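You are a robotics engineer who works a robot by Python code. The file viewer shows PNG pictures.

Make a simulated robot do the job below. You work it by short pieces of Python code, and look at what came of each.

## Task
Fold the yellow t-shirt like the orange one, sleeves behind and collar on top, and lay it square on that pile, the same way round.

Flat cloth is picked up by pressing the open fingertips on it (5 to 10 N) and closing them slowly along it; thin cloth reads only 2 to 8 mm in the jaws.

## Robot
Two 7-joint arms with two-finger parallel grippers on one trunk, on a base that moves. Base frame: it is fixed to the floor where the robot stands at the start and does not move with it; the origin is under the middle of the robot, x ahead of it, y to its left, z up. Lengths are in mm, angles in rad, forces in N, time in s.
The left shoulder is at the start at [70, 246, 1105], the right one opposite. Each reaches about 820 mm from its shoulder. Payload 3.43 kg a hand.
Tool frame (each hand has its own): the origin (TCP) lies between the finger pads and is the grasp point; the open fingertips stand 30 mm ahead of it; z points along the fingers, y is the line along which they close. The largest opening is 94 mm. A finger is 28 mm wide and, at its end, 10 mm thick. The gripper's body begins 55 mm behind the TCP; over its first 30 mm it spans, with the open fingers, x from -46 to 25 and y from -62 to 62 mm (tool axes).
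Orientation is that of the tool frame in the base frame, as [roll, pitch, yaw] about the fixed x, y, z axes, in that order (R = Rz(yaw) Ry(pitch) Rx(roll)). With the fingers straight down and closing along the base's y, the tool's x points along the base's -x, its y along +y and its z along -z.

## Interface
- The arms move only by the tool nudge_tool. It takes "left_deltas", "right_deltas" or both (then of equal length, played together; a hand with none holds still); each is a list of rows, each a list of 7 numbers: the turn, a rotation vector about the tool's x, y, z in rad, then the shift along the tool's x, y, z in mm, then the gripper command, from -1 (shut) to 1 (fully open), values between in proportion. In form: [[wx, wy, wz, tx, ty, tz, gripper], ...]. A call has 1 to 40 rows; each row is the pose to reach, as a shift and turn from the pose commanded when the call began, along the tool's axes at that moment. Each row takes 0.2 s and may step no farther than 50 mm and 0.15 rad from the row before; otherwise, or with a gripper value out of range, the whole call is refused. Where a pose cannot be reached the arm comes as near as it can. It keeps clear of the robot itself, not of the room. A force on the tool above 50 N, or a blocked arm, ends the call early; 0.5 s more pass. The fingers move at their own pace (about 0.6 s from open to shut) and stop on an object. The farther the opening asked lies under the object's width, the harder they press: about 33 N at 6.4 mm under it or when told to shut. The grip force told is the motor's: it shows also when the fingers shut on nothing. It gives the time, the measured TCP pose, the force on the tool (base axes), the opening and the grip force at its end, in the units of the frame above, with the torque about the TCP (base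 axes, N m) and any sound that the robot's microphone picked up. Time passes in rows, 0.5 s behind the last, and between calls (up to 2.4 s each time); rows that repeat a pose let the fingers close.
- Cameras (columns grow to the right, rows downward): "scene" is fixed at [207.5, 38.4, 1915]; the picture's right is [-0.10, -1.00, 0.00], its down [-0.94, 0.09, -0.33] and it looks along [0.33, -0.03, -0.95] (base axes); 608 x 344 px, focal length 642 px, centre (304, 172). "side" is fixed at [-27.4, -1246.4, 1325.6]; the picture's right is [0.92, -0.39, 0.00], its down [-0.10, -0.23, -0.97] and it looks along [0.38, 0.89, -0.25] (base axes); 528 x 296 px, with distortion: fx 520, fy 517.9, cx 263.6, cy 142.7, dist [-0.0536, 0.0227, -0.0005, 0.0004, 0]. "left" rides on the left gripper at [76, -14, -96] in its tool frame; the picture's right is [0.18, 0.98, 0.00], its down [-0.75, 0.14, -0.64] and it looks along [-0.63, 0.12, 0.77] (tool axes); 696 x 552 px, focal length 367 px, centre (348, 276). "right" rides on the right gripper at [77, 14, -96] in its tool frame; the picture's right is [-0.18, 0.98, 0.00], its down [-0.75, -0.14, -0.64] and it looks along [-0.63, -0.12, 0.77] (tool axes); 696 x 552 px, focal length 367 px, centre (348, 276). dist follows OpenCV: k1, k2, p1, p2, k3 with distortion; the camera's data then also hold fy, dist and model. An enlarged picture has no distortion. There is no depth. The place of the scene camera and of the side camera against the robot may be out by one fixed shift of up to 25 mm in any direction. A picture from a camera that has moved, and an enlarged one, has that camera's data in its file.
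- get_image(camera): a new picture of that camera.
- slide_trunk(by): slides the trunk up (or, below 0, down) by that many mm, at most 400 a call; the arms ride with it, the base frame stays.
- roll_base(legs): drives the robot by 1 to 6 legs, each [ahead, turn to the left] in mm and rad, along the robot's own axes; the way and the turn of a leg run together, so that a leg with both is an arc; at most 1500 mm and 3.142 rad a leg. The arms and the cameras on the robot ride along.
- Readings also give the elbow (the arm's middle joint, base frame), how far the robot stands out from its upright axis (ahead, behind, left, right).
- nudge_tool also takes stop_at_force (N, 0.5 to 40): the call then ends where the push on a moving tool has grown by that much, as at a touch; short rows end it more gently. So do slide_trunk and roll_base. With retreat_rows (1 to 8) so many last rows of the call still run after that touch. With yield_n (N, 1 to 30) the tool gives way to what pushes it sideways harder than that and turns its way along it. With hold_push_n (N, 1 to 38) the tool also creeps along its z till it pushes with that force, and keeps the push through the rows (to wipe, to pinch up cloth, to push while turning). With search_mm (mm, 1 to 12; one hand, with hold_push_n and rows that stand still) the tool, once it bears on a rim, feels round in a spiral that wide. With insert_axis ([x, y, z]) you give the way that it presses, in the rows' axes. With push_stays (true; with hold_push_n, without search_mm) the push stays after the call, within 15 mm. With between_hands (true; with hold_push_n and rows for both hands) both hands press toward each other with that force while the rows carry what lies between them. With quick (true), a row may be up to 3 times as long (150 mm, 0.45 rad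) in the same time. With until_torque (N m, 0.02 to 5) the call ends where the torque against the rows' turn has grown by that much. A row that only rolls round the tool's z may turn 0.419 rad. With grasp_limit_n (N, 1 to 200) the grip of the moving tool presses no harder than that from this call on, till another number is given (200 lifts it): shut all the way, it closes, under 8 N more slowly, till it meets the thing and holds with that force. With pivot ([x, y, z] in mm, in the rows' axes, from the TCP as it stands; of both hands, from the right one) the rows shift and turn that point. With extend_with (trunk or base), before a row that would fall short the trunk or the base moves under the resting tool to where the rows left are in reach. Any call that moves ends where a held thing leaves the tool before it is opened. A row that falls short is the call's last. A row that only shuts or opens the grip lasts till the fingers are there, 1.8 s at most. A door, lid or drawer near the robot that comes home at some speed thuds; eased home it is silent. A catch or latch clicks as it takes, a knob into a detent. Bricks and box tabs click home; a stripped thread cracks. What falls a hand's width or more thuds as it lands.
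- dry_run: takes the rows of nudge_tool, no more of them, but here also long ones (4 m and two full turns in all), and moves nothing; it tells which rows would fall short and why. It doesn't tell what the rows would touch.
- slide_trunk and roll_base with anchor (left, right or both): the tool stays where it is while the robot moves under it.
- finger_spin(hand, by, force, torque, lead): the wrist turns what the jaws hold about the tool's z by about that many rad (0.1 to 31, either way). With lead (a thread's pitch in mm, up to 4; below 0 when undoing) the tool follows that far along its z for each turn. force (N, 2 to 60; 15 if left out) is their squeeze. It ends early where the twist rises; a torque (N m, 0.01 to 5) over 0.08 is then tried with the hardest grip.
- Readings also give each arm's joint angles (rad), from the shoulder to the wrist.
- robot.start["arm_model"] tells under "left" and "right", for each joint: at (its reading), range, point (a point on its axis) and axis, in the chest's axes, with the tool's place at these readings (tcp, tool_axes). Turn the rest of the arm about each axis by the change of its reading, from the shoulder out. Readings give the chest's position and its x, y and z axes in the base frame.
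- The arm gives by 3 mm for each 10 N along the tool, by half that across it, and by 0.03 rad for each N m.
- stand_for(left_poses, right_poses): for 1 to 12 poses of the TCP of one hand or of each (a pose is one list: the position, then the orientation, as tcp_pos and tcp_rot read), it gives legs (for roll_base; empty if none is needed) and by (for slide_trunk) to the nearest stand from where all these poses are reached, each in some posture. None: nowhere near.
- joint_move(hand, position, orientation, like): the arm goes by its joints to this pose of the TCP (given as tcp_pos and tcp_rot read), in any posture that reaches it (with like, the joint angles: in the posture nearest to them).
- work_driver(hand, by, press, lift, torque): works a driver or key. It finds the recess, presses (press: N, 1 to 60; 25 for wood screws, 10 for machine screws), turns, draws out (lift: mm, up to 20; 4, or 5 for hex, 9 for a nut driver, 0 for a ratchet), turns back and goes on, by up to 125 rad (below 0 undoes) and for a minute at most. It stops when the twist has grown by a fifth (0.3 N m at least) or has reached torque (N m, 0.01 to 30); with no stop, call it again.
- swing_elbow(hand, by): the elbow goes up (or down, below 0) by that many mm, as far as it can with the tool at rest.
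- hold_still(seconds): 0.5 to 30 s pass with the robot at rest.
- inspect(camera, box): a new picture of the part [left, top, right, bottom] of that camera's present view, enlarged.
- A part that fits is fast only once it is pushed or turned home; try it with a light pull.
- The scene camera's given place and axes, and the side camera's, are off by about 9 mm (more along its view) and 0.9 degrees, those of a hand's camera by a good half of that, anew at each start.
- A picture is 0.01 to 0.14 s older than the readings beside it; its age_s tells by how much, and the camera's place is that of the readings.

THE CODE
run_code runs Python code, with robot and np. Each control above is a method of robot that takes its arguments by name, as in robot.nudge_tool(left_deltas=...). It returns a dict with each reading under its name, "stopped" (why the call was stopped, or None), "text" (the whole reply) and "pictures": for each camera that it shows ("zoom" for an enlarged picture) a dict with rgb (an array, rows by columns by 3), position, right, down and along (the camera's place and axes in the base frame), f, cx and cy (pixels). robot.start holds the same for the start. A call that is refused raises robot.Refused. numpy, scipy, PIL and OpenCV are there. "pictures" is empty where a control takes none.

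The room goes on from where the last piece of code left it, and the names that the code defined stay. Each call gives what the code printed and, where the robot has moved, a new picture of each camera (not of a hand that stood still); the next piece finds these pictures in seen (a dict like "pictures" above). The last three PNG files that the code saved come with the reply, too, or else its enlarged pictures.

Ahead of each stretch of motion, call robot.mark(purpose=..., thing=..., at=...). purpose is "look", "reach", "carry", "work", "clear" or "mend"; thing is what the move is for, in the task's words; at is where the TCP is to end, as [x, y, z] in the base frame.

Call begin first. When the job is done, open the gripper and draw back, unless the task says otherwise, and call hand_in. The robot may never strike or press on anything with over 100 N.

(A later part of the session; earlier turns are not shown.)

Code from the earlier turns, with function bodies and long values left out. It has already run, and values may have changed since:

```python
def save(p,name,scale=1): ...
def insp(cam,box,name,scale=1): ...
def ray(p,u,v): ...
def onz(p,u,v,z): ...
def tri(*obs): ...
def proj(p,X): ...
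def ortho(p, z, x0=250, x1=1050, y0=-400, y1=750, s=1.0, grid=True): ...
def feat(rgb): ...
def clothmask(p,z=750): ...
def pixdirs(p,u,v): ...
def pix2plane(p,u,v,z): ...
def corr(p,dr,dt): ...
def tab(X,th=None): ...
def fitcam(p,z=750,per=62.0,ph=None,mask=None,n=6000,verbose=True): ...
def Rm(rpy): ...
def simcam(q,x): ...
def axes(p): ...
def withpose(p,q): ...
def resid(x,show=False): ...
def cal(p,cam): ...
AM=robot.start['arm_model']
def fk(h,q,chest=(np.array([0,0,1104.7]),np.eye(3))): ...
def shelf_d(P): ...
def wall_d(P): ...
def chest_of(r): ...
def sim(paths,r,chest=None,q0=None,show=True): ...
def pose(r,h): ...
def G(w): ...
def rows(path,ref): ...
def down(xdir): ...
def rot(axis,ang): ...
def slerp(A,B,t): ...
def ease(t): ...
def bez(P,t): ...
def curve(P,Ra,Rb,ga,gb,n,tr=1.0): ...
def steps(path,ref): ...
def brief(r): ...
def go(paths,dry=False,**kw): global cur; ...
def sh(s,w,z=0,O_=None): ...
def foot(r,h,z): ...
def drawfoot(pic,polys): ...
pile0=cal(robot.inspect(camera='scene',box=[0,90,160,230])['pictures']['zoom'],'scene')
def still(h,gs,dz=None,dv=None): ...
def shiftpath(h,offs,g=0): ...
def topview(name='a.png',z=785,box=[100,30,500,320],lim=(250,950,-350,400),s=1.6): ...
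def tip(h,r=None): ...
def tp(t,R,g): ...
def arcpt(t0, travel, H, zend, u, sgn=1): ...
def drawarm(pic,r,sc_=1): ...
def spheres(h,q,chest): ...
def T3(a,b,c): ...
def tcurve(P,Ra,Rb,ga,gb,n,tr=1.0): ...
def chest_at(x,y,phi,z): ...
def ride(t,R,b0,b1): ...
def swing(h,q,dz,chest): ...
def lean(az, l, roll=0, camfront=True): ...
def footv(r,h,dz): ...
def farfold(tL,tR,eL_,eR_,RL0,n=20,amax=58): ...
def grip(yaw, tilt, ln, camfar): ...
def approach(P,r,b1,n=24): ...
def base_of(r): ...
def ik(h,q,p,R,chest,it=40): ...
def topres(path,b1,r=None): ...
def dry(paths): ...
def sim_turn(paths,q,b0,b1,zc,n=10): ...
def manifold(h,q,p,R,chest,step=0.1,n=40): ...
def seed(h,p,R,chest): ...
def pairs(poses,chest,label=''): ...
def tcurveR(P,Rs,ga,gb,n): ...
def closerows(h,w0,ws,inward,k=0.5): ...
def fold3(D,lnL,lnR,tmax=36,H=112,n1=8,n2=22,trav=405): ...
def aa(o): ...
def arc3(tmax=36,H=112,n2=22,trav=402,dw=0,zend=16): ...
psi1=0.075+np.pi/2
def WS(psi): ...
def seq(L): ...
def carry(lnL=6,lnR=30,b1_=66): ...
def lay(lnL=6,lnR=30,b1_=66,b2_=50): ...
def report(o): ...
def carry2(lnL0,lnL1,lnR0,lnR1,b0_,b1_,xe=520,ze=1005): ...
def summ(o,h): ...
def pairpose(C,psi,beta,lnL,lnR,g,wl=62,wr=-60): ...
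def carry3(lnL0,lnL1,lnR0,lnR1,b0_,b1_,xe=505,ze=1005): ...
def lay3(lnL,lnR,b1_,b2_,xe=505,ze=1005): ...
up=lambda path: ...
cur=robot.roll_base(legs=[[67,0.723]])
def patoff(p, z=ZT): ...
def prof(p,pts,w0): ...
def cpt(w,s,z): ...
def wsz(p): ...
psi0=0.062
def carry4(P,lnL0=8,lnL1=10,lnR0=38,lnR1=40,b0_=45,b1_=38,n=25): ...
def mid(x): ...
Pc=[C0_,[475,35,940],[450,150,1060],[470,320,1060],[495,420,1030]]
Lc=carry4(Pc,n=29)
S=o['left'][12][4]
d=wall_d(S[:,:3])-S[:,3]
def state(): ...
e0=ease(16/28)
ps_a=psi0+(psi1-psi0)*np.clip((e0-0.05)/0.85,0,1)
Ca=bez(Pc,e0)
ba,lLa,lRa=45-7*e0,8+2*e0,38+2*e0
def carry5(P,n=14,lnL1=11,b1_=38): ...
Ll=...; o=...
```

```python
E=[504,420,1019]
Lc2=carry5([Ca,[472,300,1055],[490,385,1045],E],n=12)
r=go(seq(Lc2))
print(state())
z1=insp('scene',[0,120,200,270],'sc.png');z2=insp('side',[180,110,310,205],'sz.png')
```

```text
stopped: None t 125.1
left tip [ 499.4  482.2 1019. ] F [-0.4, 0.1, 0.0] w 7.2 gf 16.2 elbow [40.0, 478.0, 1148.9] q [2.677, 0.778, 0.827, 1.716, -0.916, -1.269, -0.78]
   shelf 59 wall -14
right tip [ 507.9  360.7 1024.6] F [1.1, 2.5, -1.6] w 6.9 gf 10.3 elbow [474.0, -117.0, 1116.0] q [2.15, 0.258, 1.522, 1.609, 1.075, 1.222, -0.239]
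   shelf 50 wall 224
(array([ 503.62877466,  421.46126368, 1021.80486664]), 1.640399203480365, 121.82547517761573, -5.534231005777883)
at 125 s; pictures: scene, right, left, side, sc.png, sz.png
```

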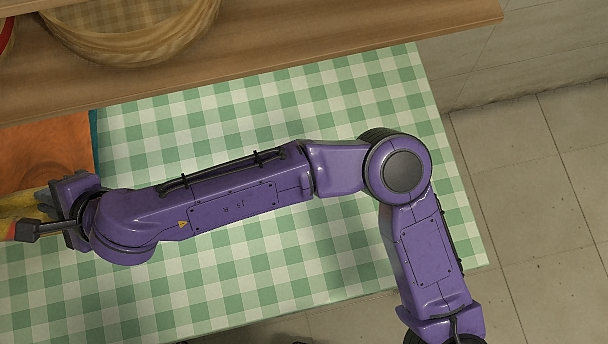

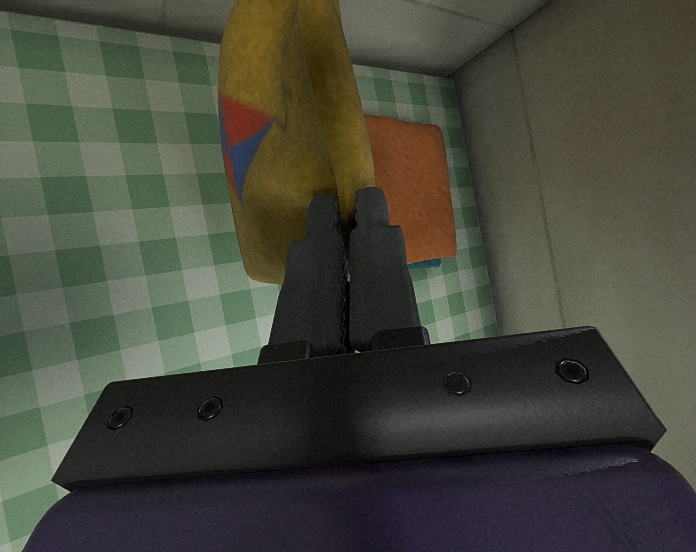

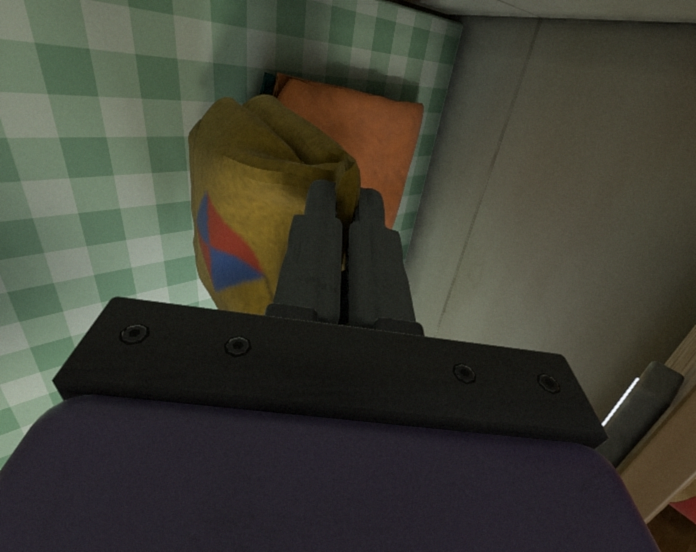

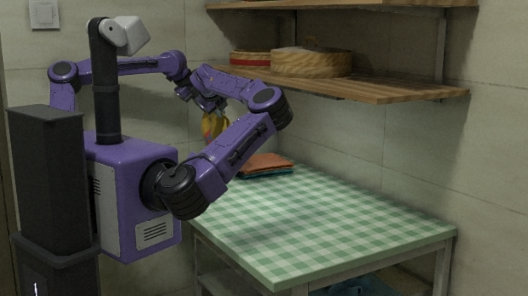

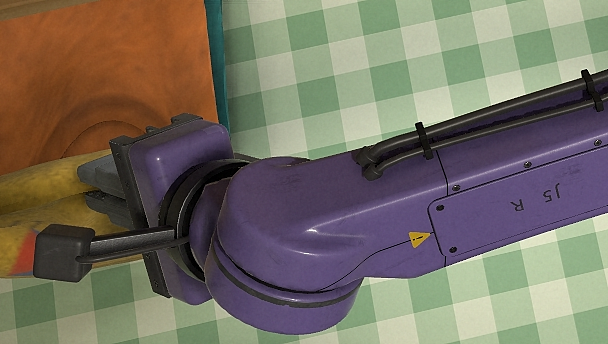

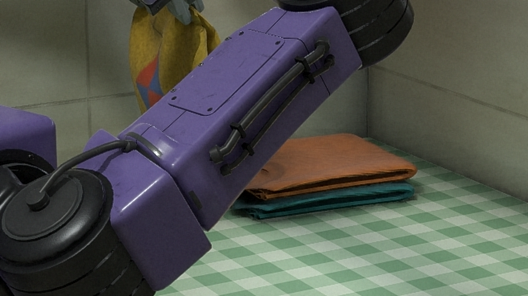

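```python
print(cur['text'])
z2=insp('side',[20,20,150,120],'sz.png')
print(seen['left']['position'],seen['left']['along'])
pl=cal(seen['left'],'left');pr=cal(seen['right'],'right')
# wall foot in both hand pictures
for p,uv in ((pl,[(400,3),(460,21)]),(pr,[(10,14),(215,42),(360,65),(450,78)])):
    for u,v in uv:
        X=onz(p,u,v,778);print(X.round(1),'wall_d',wall_d(X).round(1))
```

```text
clock: 125.1
left_tcp_pos: [481.8, 475.2, 1042.3]
left_tcp_rot: [2.473, -0.154, 1.759]
left_contact_force: [-0.4, 0.1, 0.0]
left_moment: [-0.09, -0.05, -0.02]
left_grip_width: 7.2
left_grasp_force: 16.2
left_joint angles: [2.677, 0.778, 0.827, 1.716, -0.916, -1.269, -0.78]
left_elbow: [40.0, 478.0, 1148.9]
right_tcp_pos: [495.4, 340.3, 1042.7]
right_tcp_rot: [2.349, -0.534, 2.128]
right_contact_force: [1.1, 2.5, -1.6]
right_moment: [-0.05, -0.01, -0.04]
right_grip_width: 6.9
right_grasp_force: 10.3
right_joint angles: [2.15, 0.258, 1.522, 1.609, 1.075, 1.222, -0.239]
right_elbow: [474.0, -117.0, 1116.0]
left joints allow a turn about the tool's z of: [2.443, -4.014]
right joints allow a turn about the tool's z of: [4.189, -2.793]
trunk travel left (down, up): [-540.0, 300.0]
robot x, y, heading: [62.1, 5.8, 0.457]
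stands out: [610.0, 270.0, 510.0, 350.0]
chest position: [65.4, 6.3, 959.4]
chest axes: [[0.896, 0.444, -0.0002], [-0.444, 0.896, -0.0002], [0.0, 0.0003, 1.0]]
[ 399.5  526.1 1119.6] [ 0.6598 -0.4261 -0.6188]
[735.8 626.  778. ] wall_d [-3.1]
[845.5 640.6 778. ] wall_d [-3.1]
[355.3 572.9 778. ] wall_d [-0.7]
[512.8 596.5 778. ] wall_d [-3.3]
[689.3 618.7 778. ] wall_d [-2.]
[850.  640.8 778. ] wall_d [-2.8]
at 128 s; pictures: sz.png
```

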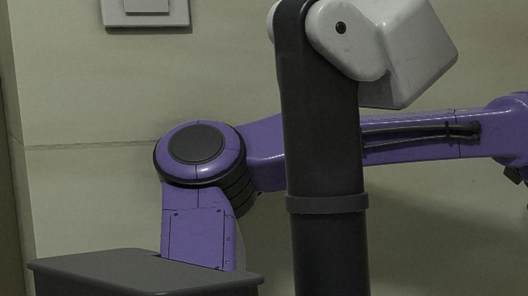

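```python
ch=chest_of(cur);q=np.array(cur['left_joint angles'])
nW=np.array([-0.133,1,0]);nW/=np.linalg.norm(nW)
def egap(q):
    p,R,pts,axs=fk('left',q,ch);c=abs(axs[3]@nW)
    return float(wall_d(pts[3])[0]+3-(48*c+42*np.sqrt(1-c*c))),pts[3].round(),axs[3].round(2)
print(egap(q))
for dz in (20,40,60,80): 
    q2=swing('left',q,dz,ch);print(dz,egap(q2),q2.round(2))
Ll=[pairpose(bez([E,[575,436,958],[650,441,900],[745,448.5,865]],t),psi1,38+12*min(1,t*1.5),11,40,0) for t in np.linspace(0,1,15)[1:]]
o=sim(seq(Ll),cur);print([round(egap(l[0])[0]) for l in o['left']])
for i in (0,2,4,6,8,10,12):
    qq=o['left'][i][0];print(i,[(round(egap(swing('left',qq,dz,ch))[0])) for dz in (-90,-60,-30,0,30)],egap(qq)[1])
# size of an elbow from the scene picture
ps=cal(seen['scene'],'scene');print(proj(ps,np.array(cur['right_elbow'])), np.linalg.norm(np.array(cur['right_elbow'])-ps['position']))
p,R,pts,axs=fk('right',np.array(cur['right_joint angles']),ch);print(axs[3].round(2))
z=insp('scene',[330,110,460,220],'el.png')
```

```text
(-7.806936943033314, array([  40.,  478., 1148.]), array([ 0.18,  0.63, -0.75]))
20 (7.877605557460257, array([  36.,  461., 1167.]), array([ 0.11,  0.71, -0.7 ])) [ 2.77  0.71  0.69  1.72 -0.85 -1.17 -0.85]
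40 (28.71576136260674, array([  34.,  439., 1187.]), array([ 0.03,  0.78, -0.62])) [ 2.85  0.62  0.56  1.72 -0.75 -1.07 -0.93]
60 (59.21175003811916, array([  36.,  410., 1207.]), array([-0.08,  0.85, -0.52])) [ 2.92  0.5   0.42  1.72 -0.61 -0.95 -1.06]
80 (80.07932660506079, array([  38.,  390., 1218.]), array([-0.15,  0.89, -0.44])) [ 2.96  0.42  0.34  1.72 -0.5  -0.89 -1.15]
left maxerr 0.1 shelf 25 (row 3) wall -14 q [ 1.9   0.25  0.96  0.83 -1.21 -0.7  -1.01] elbow [ 246.  423. 1035.]
right maxerr 0.1 shelf 29 (row 2) wall 220 q [ 1.72  0.16  1.35  1.    1.02  0.64 -0.51] elbow [504. -72. 998.]
arm-arm 41 (row 0)
[-8, -7, -6, -4, -1, 2, 6, 11, 17, 24, 33, 44, 57, 74]
0 [-36, -34, -24, -8, 17] [  50.  480. 1146.]
2 [-34, -31, -22, -6, 19] [  72.  481. 1139.]
4 [-29, -26, -17, -1, 23] [  97.  479. 1132.]
6 [-20, -18, -10, 6, 31] [ 125.  475. 1122.]
8 [-8, -7, 1, 17, 44] [ 155.  468. 1108.]
10 [16, 13, 19, 33, 62] [ 189.  456. 1087.]
12 [48, 47, 46, 57, 86] [ 226.  438. 1056.]
[[388.40314834 165.12608688]] 841.8348905563332
[-0.5  -0.2   0.84]
at 128 s; pictures: el.png
```

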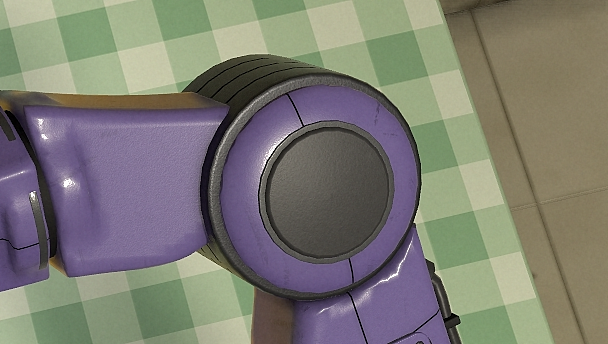

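```python
print(AM['left']['range'])
robot.mark(purpose='mend',thing='left elbow close to the wall',at=cur['left_tcp_pos'])
cur=robot.swing_elbow(hand='left',by=65);brief(cur);print(cur['text'][-400:])
print(egap(np.array(cur['left_joint angles'])))
o=sim(seq(Ll),cur);print([round(egap(l[0])[0]) for l in o['left']]);report(o)
```

```text
[[-1.15192, 2.96706], [-0.40143, 2.56563], [-2.56563, 2.56563], [0.03491, 2.51327], [-2.86234, 2.86234], [-2.86234, 2.86234], [-3.00197, 3.00197]]
stopped: None t 129.5
left tip [ 499.4  482.4 1018.9] F [-0.2, 0.7, -0.9] w 7.2 gf 16.4 elbow [36.0, 407.0, 1208.0] q [2.93, 0.492, 0.414, 1.716, -0.595, -0.946, -1.068]
   shelf 59 wall 25
right tip [ 507.6  361.  1024.6] F [1.4, 2.9, -1.9] w 6.9 gf 10.3 elbow [474.0, -117.0, 1115.0] q [2.15, 0.258, 1.524, 1.609, 1.077, 1.222, -0.241]
   shelf 51 wall 223
ight_grip_width: 6.9
right_grasp_force: 10.3
right_joint angles: [2.15, 0.258, 1.524, 1.609, 1.077, 1.222, -0.241]
right_elbow: [474.0, -117.0, 1115.0]
trunk travel left (down, up): [-540.0, 300.0]
robot x, y, heading: [62.1, 5.8, 0.457]
stands out: [610.0, 270.0, 450.0, 350.0]
chest position: [65.5, 6.5, 958.9]
chest axes: [[0.896, 0.444, -0.0003], [-0.444, 0.896, -0.0004], [0.0001, 0.0005, 1.0]]
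(61.54147000515889, array([  35.,  407., 1209.]), array([-0.09,  0.86, -0.51]))
left maxerr 0.1 shelf 25 (row 3) wall 22 q [ 2.02  0.13  0.58  0.83 -0.79 -0.54 -1.16] elbow [ 253.  397. 1062.]
right maxerr 0.1 shelf 29 (row 2) wall 220 q [ 1.72  0.16  1.35  1.    1.02  0.64 -0.51] elbow [504. -72. 997.]
arm-arm 41 (row 0)
[63, 63, 65, 68, 71, 75, 79, 84, 88, 90, 91, 92, 94, 100]
   left err [] 
     shelf [46, 35, 28, 25, 27, 34, 45, 52, 49, 46, 45, 48, 52, 57] 
     wall [24, 23, 22, 22, 22, 22, 22, 22, 23, 24, 25, 26, 27, 28] 
     q56 [(-0.6, -0.9), (-0.8, -0.7), (-0.9, -0.5), (-0.9, -0.4), (-0.8, -0.5)]
   right err [] 
     shelf [40, 32, 29, 31, 38, 47, 52, 51, 54, 57, 62, 69, 77, 85] 
     wall  
     q56 [(1.0, 1.2), (0.9, 1.1), (0.8, 1.0), (0.8, 0.8), (0.9, 0.7)]
   aa [41, 41, 41, 42, 42, 42, 42, 42, 42, 42, 42, 42, 42, 42]
at 130 s; pictures: scene, side
```

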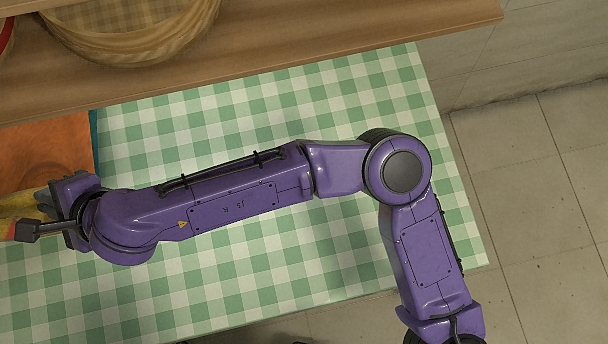

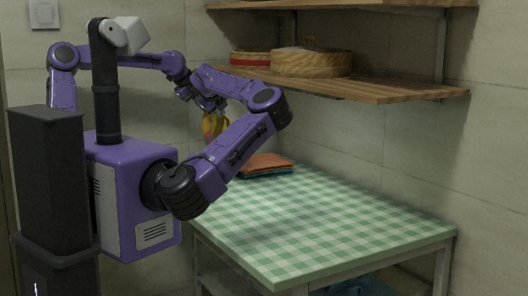

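```python
zl=cal(insp('left',[160,50,460,288],'l.png'),'left');zr=cal(insp('right',[200,60,500,298],'r.png'),'right')
for u,v in ((652,364),(684,372),(605,425)):
    o_,d_=ray(pl,u,v);t=(585-o_[0])/d_[0];print(d_.round(3),(o_+t*d_).round())
z2=insp('side',[170,50,330,140],'sz.png')
```

```text
[ 0.942 -0.336  0.012] [ 585.  459. 1129.]
[ 0.945 -0.321  0.058] [ 585.  463. 1139.]
[ 0.876 -0.481  0.011] [ 585.  423. 1129.]
at 130 s; pictures: l.png, r.png, sz.png
```

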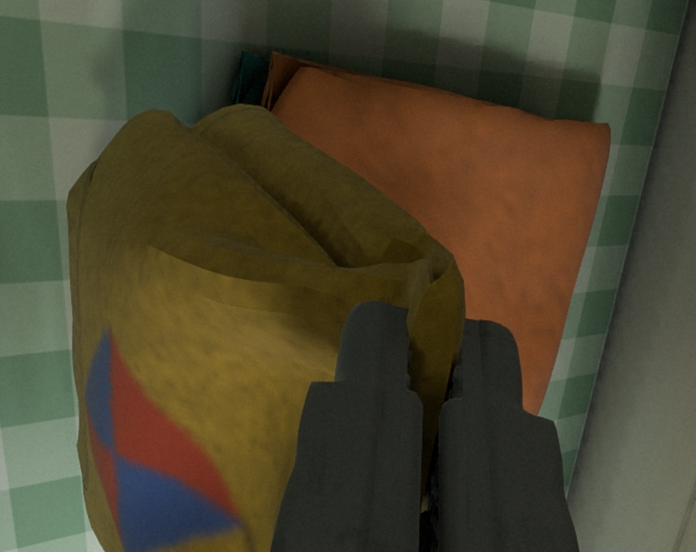

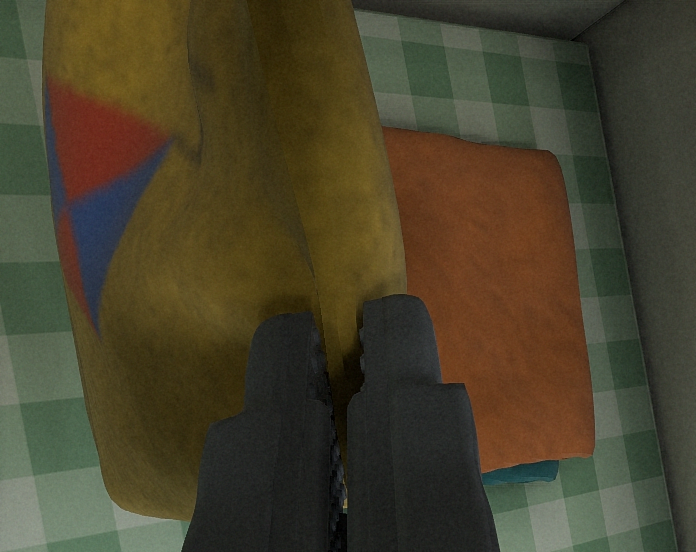

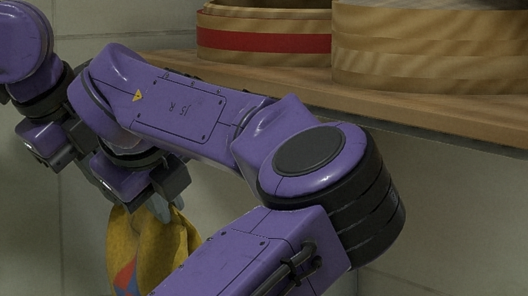

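```python
print('far left',tri((zl,609,126),(zr,555,153)))
for nm,p,uv in (('L farleft',zl,(609,126)),('L leftedge',zl,(500,105)),('L leftedge',zl,(400,80)),('L shoulder',zl,(305,66)),('L near',zl,(274,52)),('L far',zl,(545,400)),('R farleft',zr,(555,153)),('R farright',zr,(594,454)),('R right',zr,(490,470)),('R left',zr,(400,128))):
    print(nm,onz(p,*uv,805).round(1),onz(p,*uv,812).round(1))
for uv in ((150,110),(245,103),(70,200),(350,165)):
    print(uv,[onz(zl,*uv,z).round() for z in (800,850,900,950)])
for uv in ((112,500),(180,518),(75,310)):
    print(uv,[onz(zr,*uv,z).round() for z in (800,850,900,950)])
print('print tip',tri((zl,240,525),(zr,172,138)),'centre',tri((zl,116,457),(zr,67,207)))
```

```text
far left (array([777.1, 537.7, 816.8]), [1.2, 1.2])
L farleft [789.6 537.9 805. ] [781.1 537.6 812. ]
L leftedge [707.7 533.1 805. ] [701.  532.9 812. ]
L leftedge [647.  531.7 805. ] [641.5 531.5 812. ]
L shoulder [600.  527.3 805. ] [595.6 527.2 812. ]
L near [585.7 529.1 805. ] [581.6 529.  812. ]
L far [806.7 381.4 805. ] [797.8 384.5 812. ]
R farleft [791.2 545.8 805. ] [783.9 541.5 812. ]
R farright [802.1 371.6 805. ] [794.5 370.8 812. ]
R right [724.4 363.9 805. ] [718.4 363.2 812. ]
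R left [682.9 540.  805. ] [677.8 535.8 812. ]
(150, 110) [array([542., 500., 800.]), array([520., 504., 850.]), array([498., 508., 900.]), array([476., 512., 950.])]
(245, 103) [array([579., 509., 800.]), array([551., 512., 850.]), array([524., 514., 900.]), array([496., 517., 950.])]
(70, 200) [array([515., 465., 800.]), array([497., 475., 850.]), array([479., 484., 900.]), array([461., 493., 950.])]
(350, 165) [array([633., 494., 800.]), array([597., 499., 850.]), array([561., 504., 900.]), array([525., 509., 950.])]
(112, 500) [array([527., 356., 800.]), array([513., 352., 850.]), array([499., 349., 900.]), array([485., 346., 950.])]
(180, 518) [array([555., 347., 800.]), array([537., 345., 850.]), array([520., 343., 900.]), array([502., 341., 950.])]
(75, 310) [array([516., 434., 800.]), array([504., 420., 850.]), array([492., 405., 900.]), array([479., 391., 950.])]
print tip (array([498., 426., 970.]), [0.4, 0.4]) centre (array([484.6, 424.8, 926.4]), [0.0, 0.0])
at 130 s; pictures: none, as the robot has not moved
```

```python
PLay=[E,[575,432,960],[670,439,900],[775,447.3,862]]
def lay4(ts): return [pairpose(bez(PLay,t),psi1,38+12*min(1,t*1.6),11,40,0) for t in ts]
ts=np.linspace(0,1,15)[1:]
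Ll=lay4(ts)
o=sim(seq(Ll),cur);report(o);print([tuple(mid(x).round()) for x in Ll]);dry(seq(Ll))
assert min(l[2] for h in o for l in o[h])>22
robot.mark(purpose='carry',thing='yellow t-shirt',at=[float(v) for v in Ll[-1]['left'][0]])
r=go(seq(Ll[:6]));print(state(),egap(np.array(cur['left_joint angles'])))
z1=insp('scene',[0,120,200,270],'sc.png');z2=insp('side',[190,120,310,205],'sz.png')
```

```text
left maxerr 0.2 shelf 22 (row 3) wall 24 q [ 1.81  0.01  0.72  0.41 -0.68 -0.71 -1.33] elbow [ 284.  370. 1004.]
right maxerr 0.1 shelf 27 (row 2) wall 223 q [ 1.68  0.11  1.4   0.81  1.17  0.61 -0.72] elbow [498. -57. 985.]
arm-arm 41 (row 0)
   left err [] 
     shelf [46, 35, 26, 22, 25, 33, 45, 43, 40, 37, 39, 45, 52, 64] 
     wall [25, 24, 24, 24, 25, 25, 26, 26, 27, 28, 29, 30, 32, 33] 
     q56 [(-0.6, -0.9), (-0.8, -0.7), (-0.8, -0.5), (-0.9, -0.4), (-0.8, -0.6)]
   right err [] 
     shelf [39, 31, 27, 29, 36, 47, 45, 45, 48, 53, 61, 71, 80, 89] 
     wall  
     q56 [(1.0, 1.2), (0.9, 1.1), (0.8, 0.9), (0.9, 0.8), (1.1, 0.6)]
   aa [41, 41, 41, 42, 42, 42, 42, 42, 42, 42, 42, 42, 42, 42]
[(520.0, 423.0, 1009.0), (536.0, 426.0, 996.0), (553.0, 428.0, 984.0), (570.0, 430.0, 971.0), (589.0, 432.0, 959.0), (607.0, 434.0, 947.0), (627.0, 436.0, 935.0), (647.0, 438.0, 924.0), (667.0, 440.0, 913.0), (688.0, 441.0, 902.0), (709.0, 443.0, 892.0), (731.0, 445.0, 882.0), (753.0, 447.0, 873.0), (775.0, 448.0, 864.0)]
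every row is in reach
stopped: None t 131.6
left tip [603.  494.9 944.4] F [-0.3, 0.5, -0.1] w 7.2 gf 16.6 elbow [131.0, 403.0, 1185.0] q [2.611, 0.319, 0.389, 1.545, -0.805, -0.529, -1.028]
   shelf 32 wall 25
right tip [611.3 372.6 949.5] F [0.4, 3.4, -2.3] w 6.9 gf 10.3 elbow [498.0, -113.0, 1069.0] q [1.984, 0.283, 1.377, 1.513, 0.878, 0.983, -0.222]
   shelf 47 wall 224
(array([607.14354901, 433.7349243 , 946.96393019]), 1.6388201676069207, 122.61976888483677, -5.074627953515574) (79.21712591876614, array([ 131.,  403., 1186.]), array([-0.23,  0.87, -0.44]))
at 132 s; pictures: scene, right, left, side, sc.png, sz.png
```

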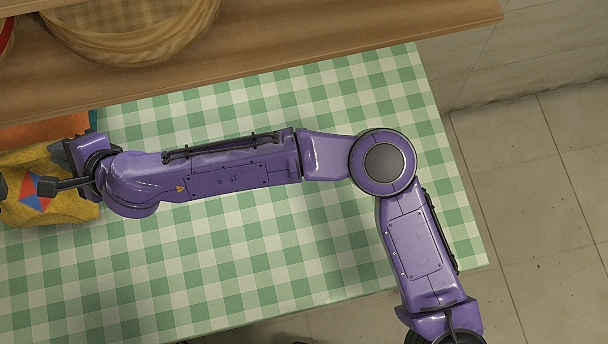

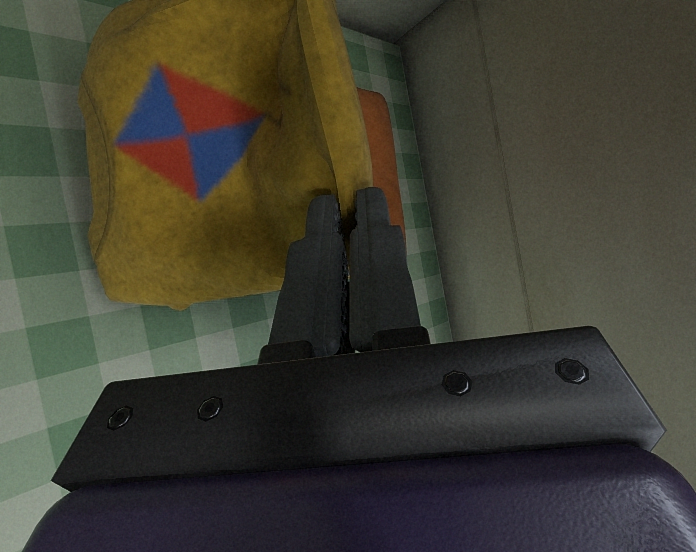

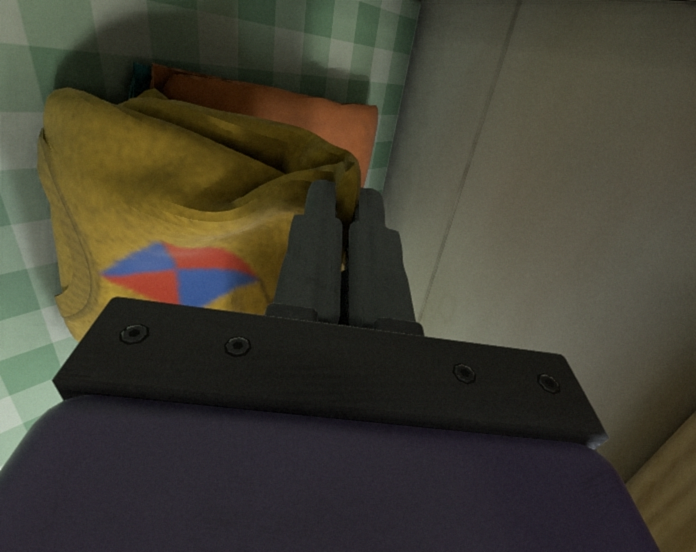

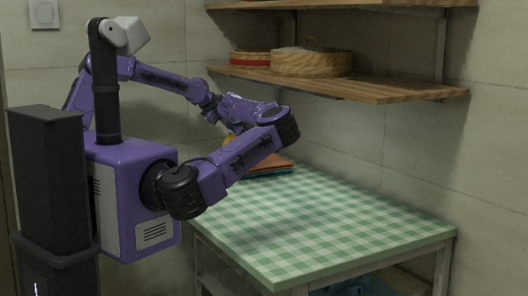

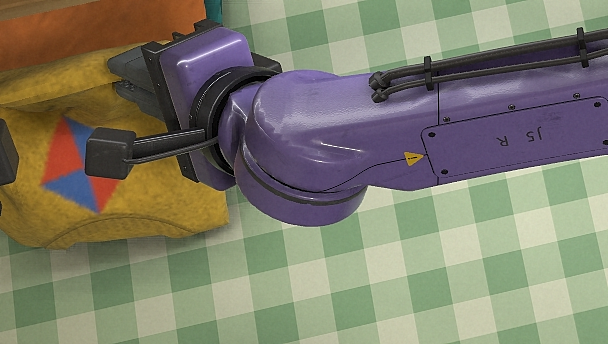

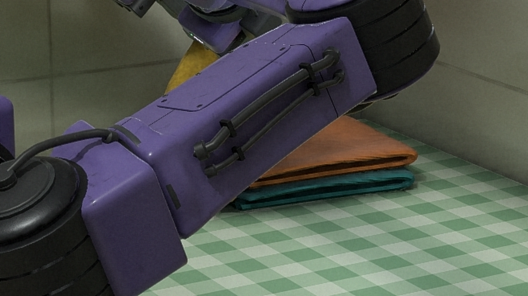

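```python
pl=cal(seen['left'],'left');pr=cal(seen['right'],'right')
def lat(X): return round(float(X[1]-(455-0.078*(788-X[0]))),1)
for nm,a,b in (('ctr',(176,269),(188,134)),('neck tip',(101,275),(115,144)),('hem tip',(258,277),(263,119)),('left tip',(160,242),(158,63))):
    X,e=tri((pl,*a),(pr,*b));print(nm,X,e,lat(X))
zl=cal(insp('left',[20,50,400,351],'l.png'),'left');zr=cal(insp('right',[50,0,450,317],'r.png'),'right')
```

```text
ctr [574.9 435.1 864.3] [0.7, 0.7] -3.3
neck tip [544.  429.7 848.4] [0.3, 0.3] -6.3
hem tip [605.6 438.3 893.4] [0.6, 0.6] -2.5
left tip [558.9 459.8 879.7] [0.6, 0.6] 22.7
at 132 s; pictures: l.png, r.png
```

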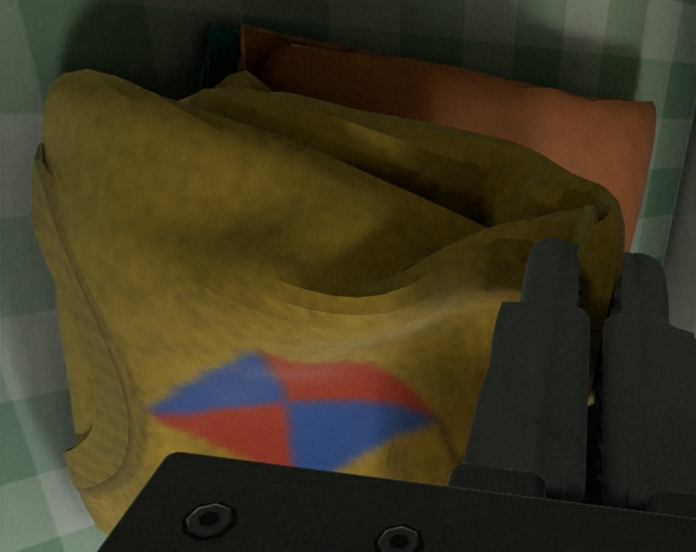

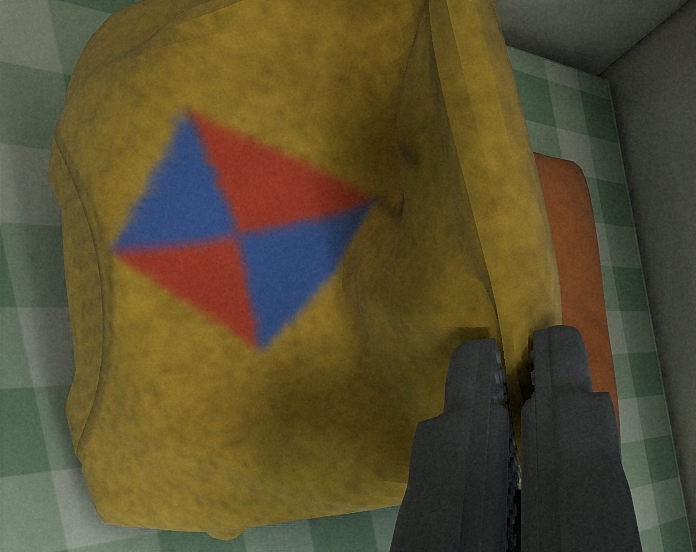

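```python
def lay5(ts,dy): return [pairpose(bez(PLay,t)+np.array([0,d,0]),psi1,38+12*min(1,t*1.6),11,40,0) for t,d in zip(ts,dy)]
L2=lay5(np.linspace(6/14,12/14,9)[1:],np.linspace(0.5,3,8))
o=sim(seq(L2),cur)
r=go(seq(L2));print(state(),egap(np.array(cur['left_joint angles'])))
z1=insp('scene',[0,100,200,250],'sc.png');z2=insp('side',[200,130,310,200],'sz.png')
```

```text
left maxerr 0.0 shelf 37 (row 4) wall 25 q [ 2.11  0.15  0.53  0.94 -0.79 -0.51 -1.13] elbow [ 240.  399. 1085.]
right maxerr 0.0 shelf 44 (row 1) wall 223 q [ 1.76  0.19  1.35  1.07  0.98  0.69 -0.46] elbow [ 505.  -80. 1008.]
arm-arm 42 (row 0)
stopped: None t 134.0
left tip [726.5 509.4 879.7] F [-1.0, 0.4, 0.4] w 7.2 gf 16.6 elbow [240.0, 398.0, 1085.0] q [2.11, 0.147, 0.525, 0.942, -0.771, -0.515, -1.145]
   shelf 44 wall 27
right tip [736.2 386.8 884.4] F [0.4, 3.0, -1.4] w 6.9 gf 9.8 elbow [505.0, -80.0, 1009.0] q [1.77, 0.187, 1.34, 1.07, 0.991, 0.681, -0.461]
   shelf 70 wall 226
(array([731.32816955, 448.13267675, 882.0404087 ]), 1.6500238296916687, 122.95792541786349, -4.733709565253662) (97.01427380545134, array([ 240.,  399., 1086.]), array([-0.25,  0.83, -0.5 ]))
at 134 s; pictures: scene, right, left, side, sc.png, sz.png
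```

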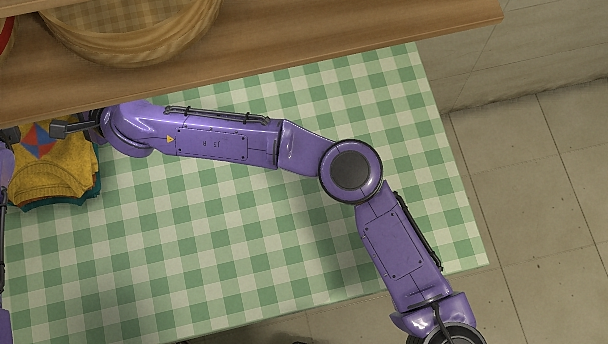

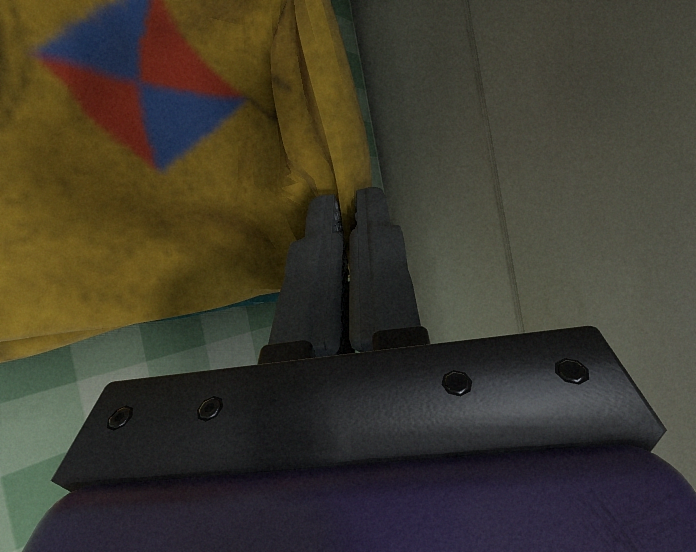

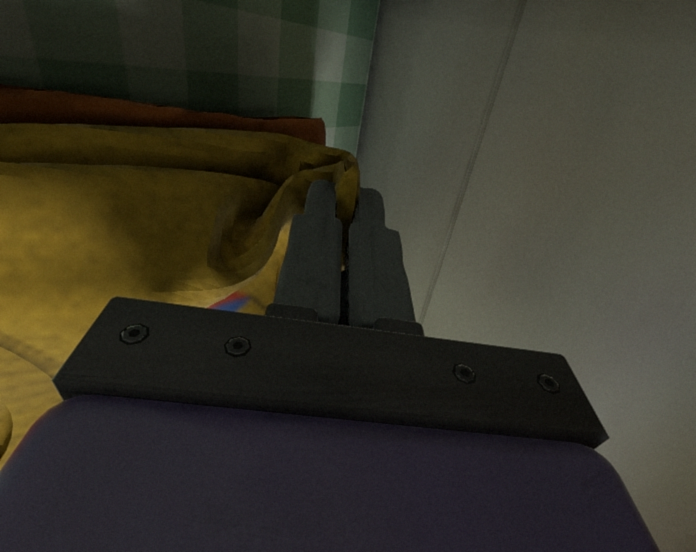

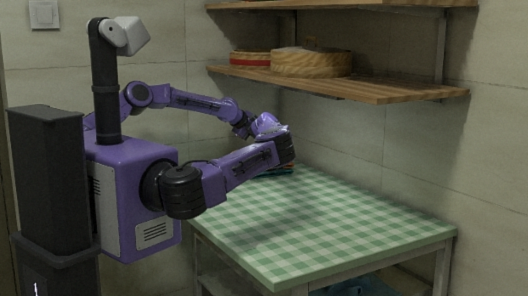

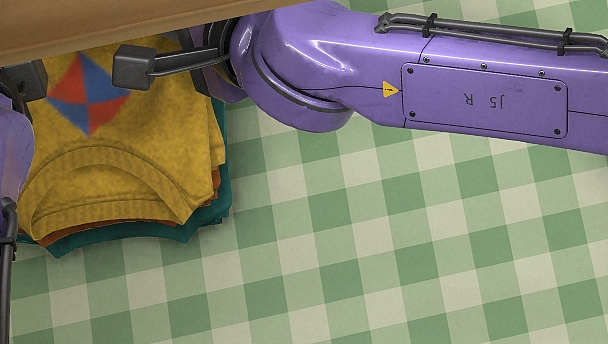

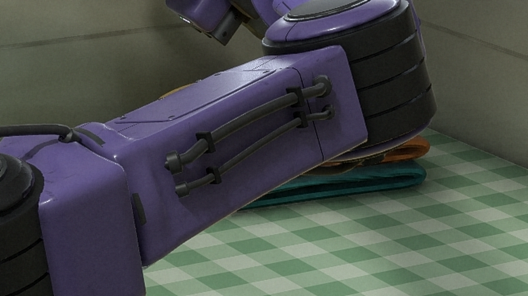

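```python
zs=cal(insp('scene',[0,110,160,220],'sc.png',2),'scene')
A=ortho(zs,825,540,780,320,570,s=3.5);B=ortho(pile0,807,540,780,320,570,s=3.5)
save(np.hstack([A,B]),'cmp.png')
pl=cal(seen['left'],'left');pr=cal(seen['right'],'right');ps=cal(seen['scene'],'scene')
for nm,a,b in (('ctr',(38,144),(139,82)),('neck tip',(39,160),(36,54)),('right tip',(56,142),(162,171))):
    X,e=tri((ps,*a),(pr,*b));print(nm,X,e,lat(X))
z2=insp('side',[215,145,305,195],'sz.png',2)
```

```text
ctr [675.  449.1 835.7] [1.1, 1.1] 2.9
neck tip [643.2 445.4 839.4] [0.3, 0.3] 1.7
right tip [689.7 426.8 805.9] [2.3, 2.3] -20.5
at 134 s; pictures: sc.png, cmp.png, sz.png
```

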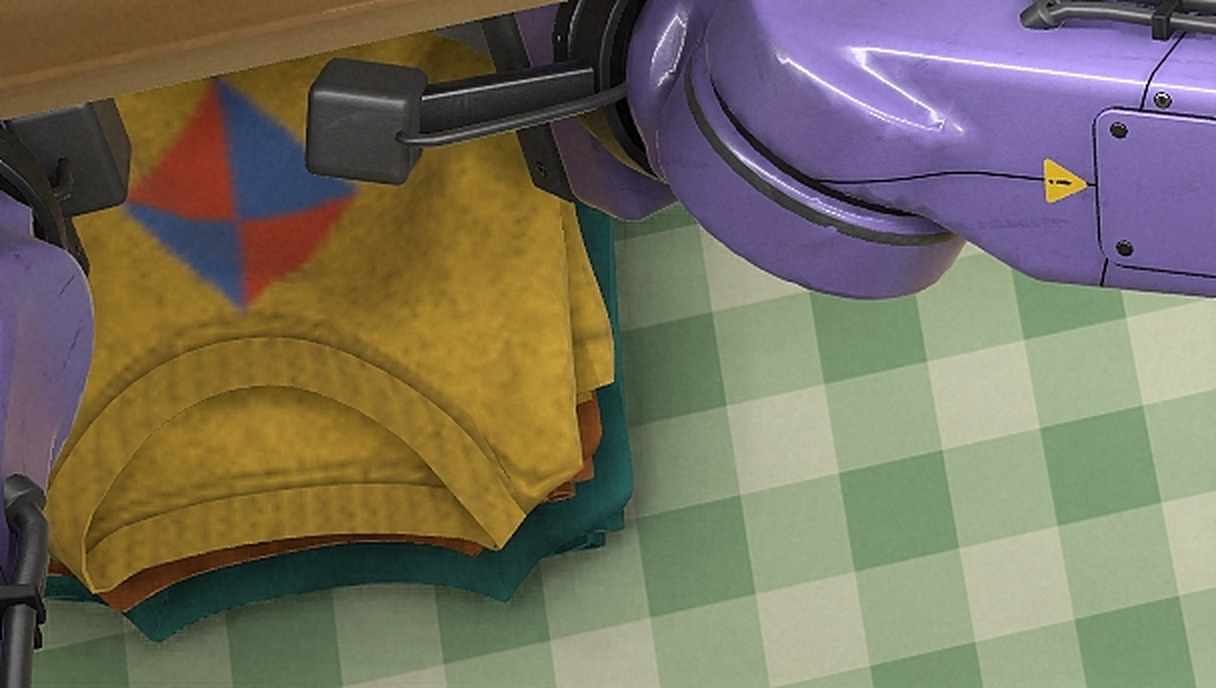

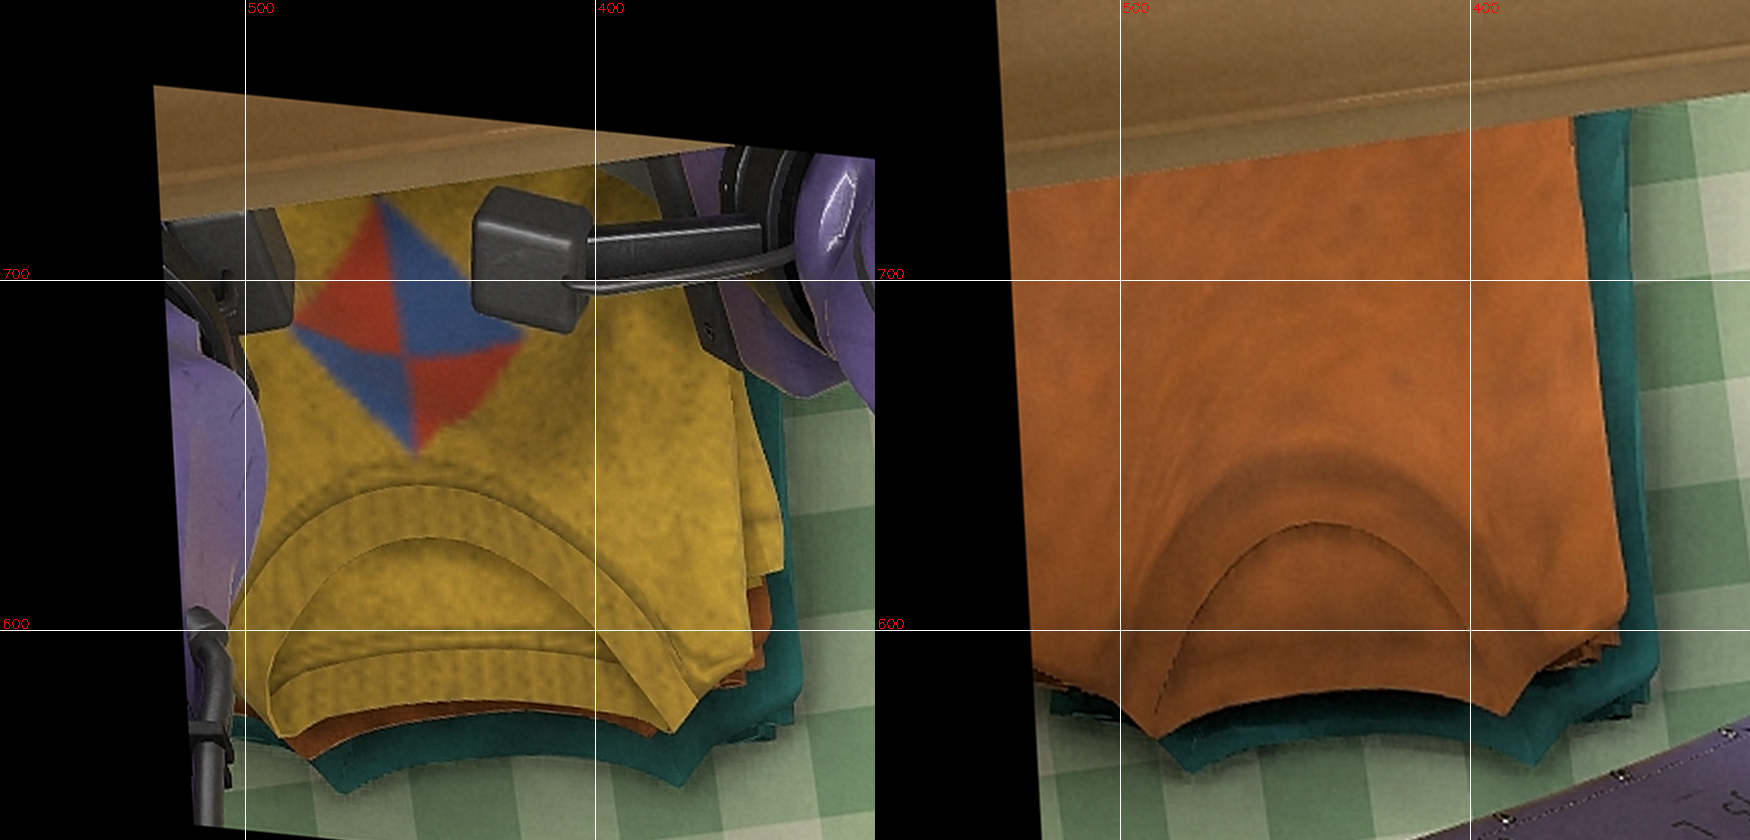

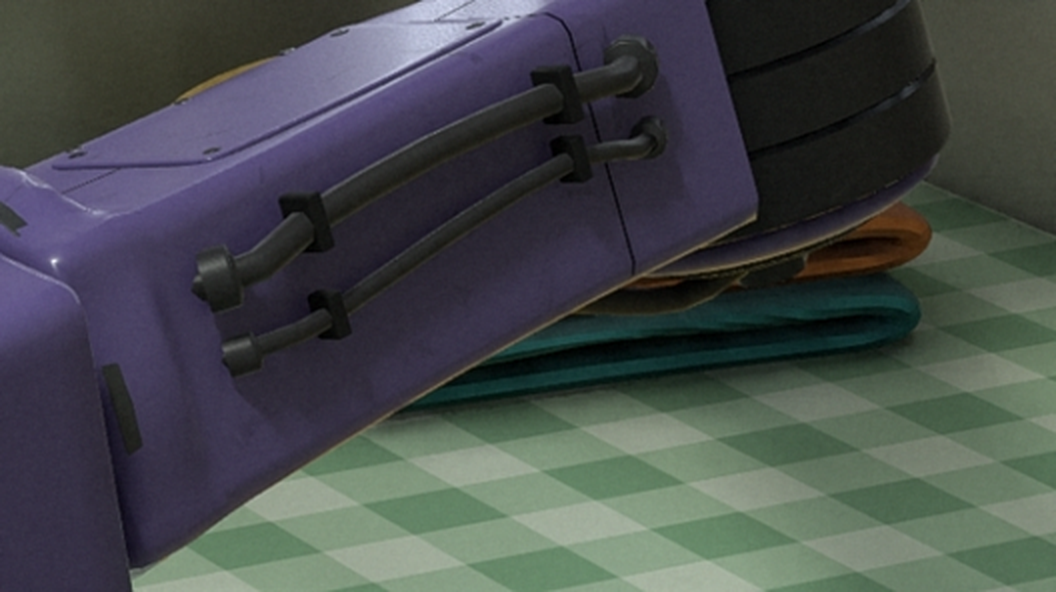

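```python
def bright(z,g=2.0,gam=0.8): return (np.clip((z['rgb']/255.*g),0,1)**gam*255).astype(np.uint8)
zl=cal(robot.inspect(camera='left',box=[130,90,410,312])['pictures']['zoom'],'left')
zr=cal(robot.inspect(camera='right',box=[0,0,460,365])['pictures']['zoom'],'right')
zl2=cal(robot.inspect(camera='left',box=[0,40,400,357])['pictures']['zoom'],'left')
save(bright(zl,2.2),'l.png',1.5);save(bright(zr,1.6),'r.png',1.5);save(bright(zl2,1.8),'l2.png',1.5)
```

```text
at 134 s; pictures: l.png, r.png, l2.png
```

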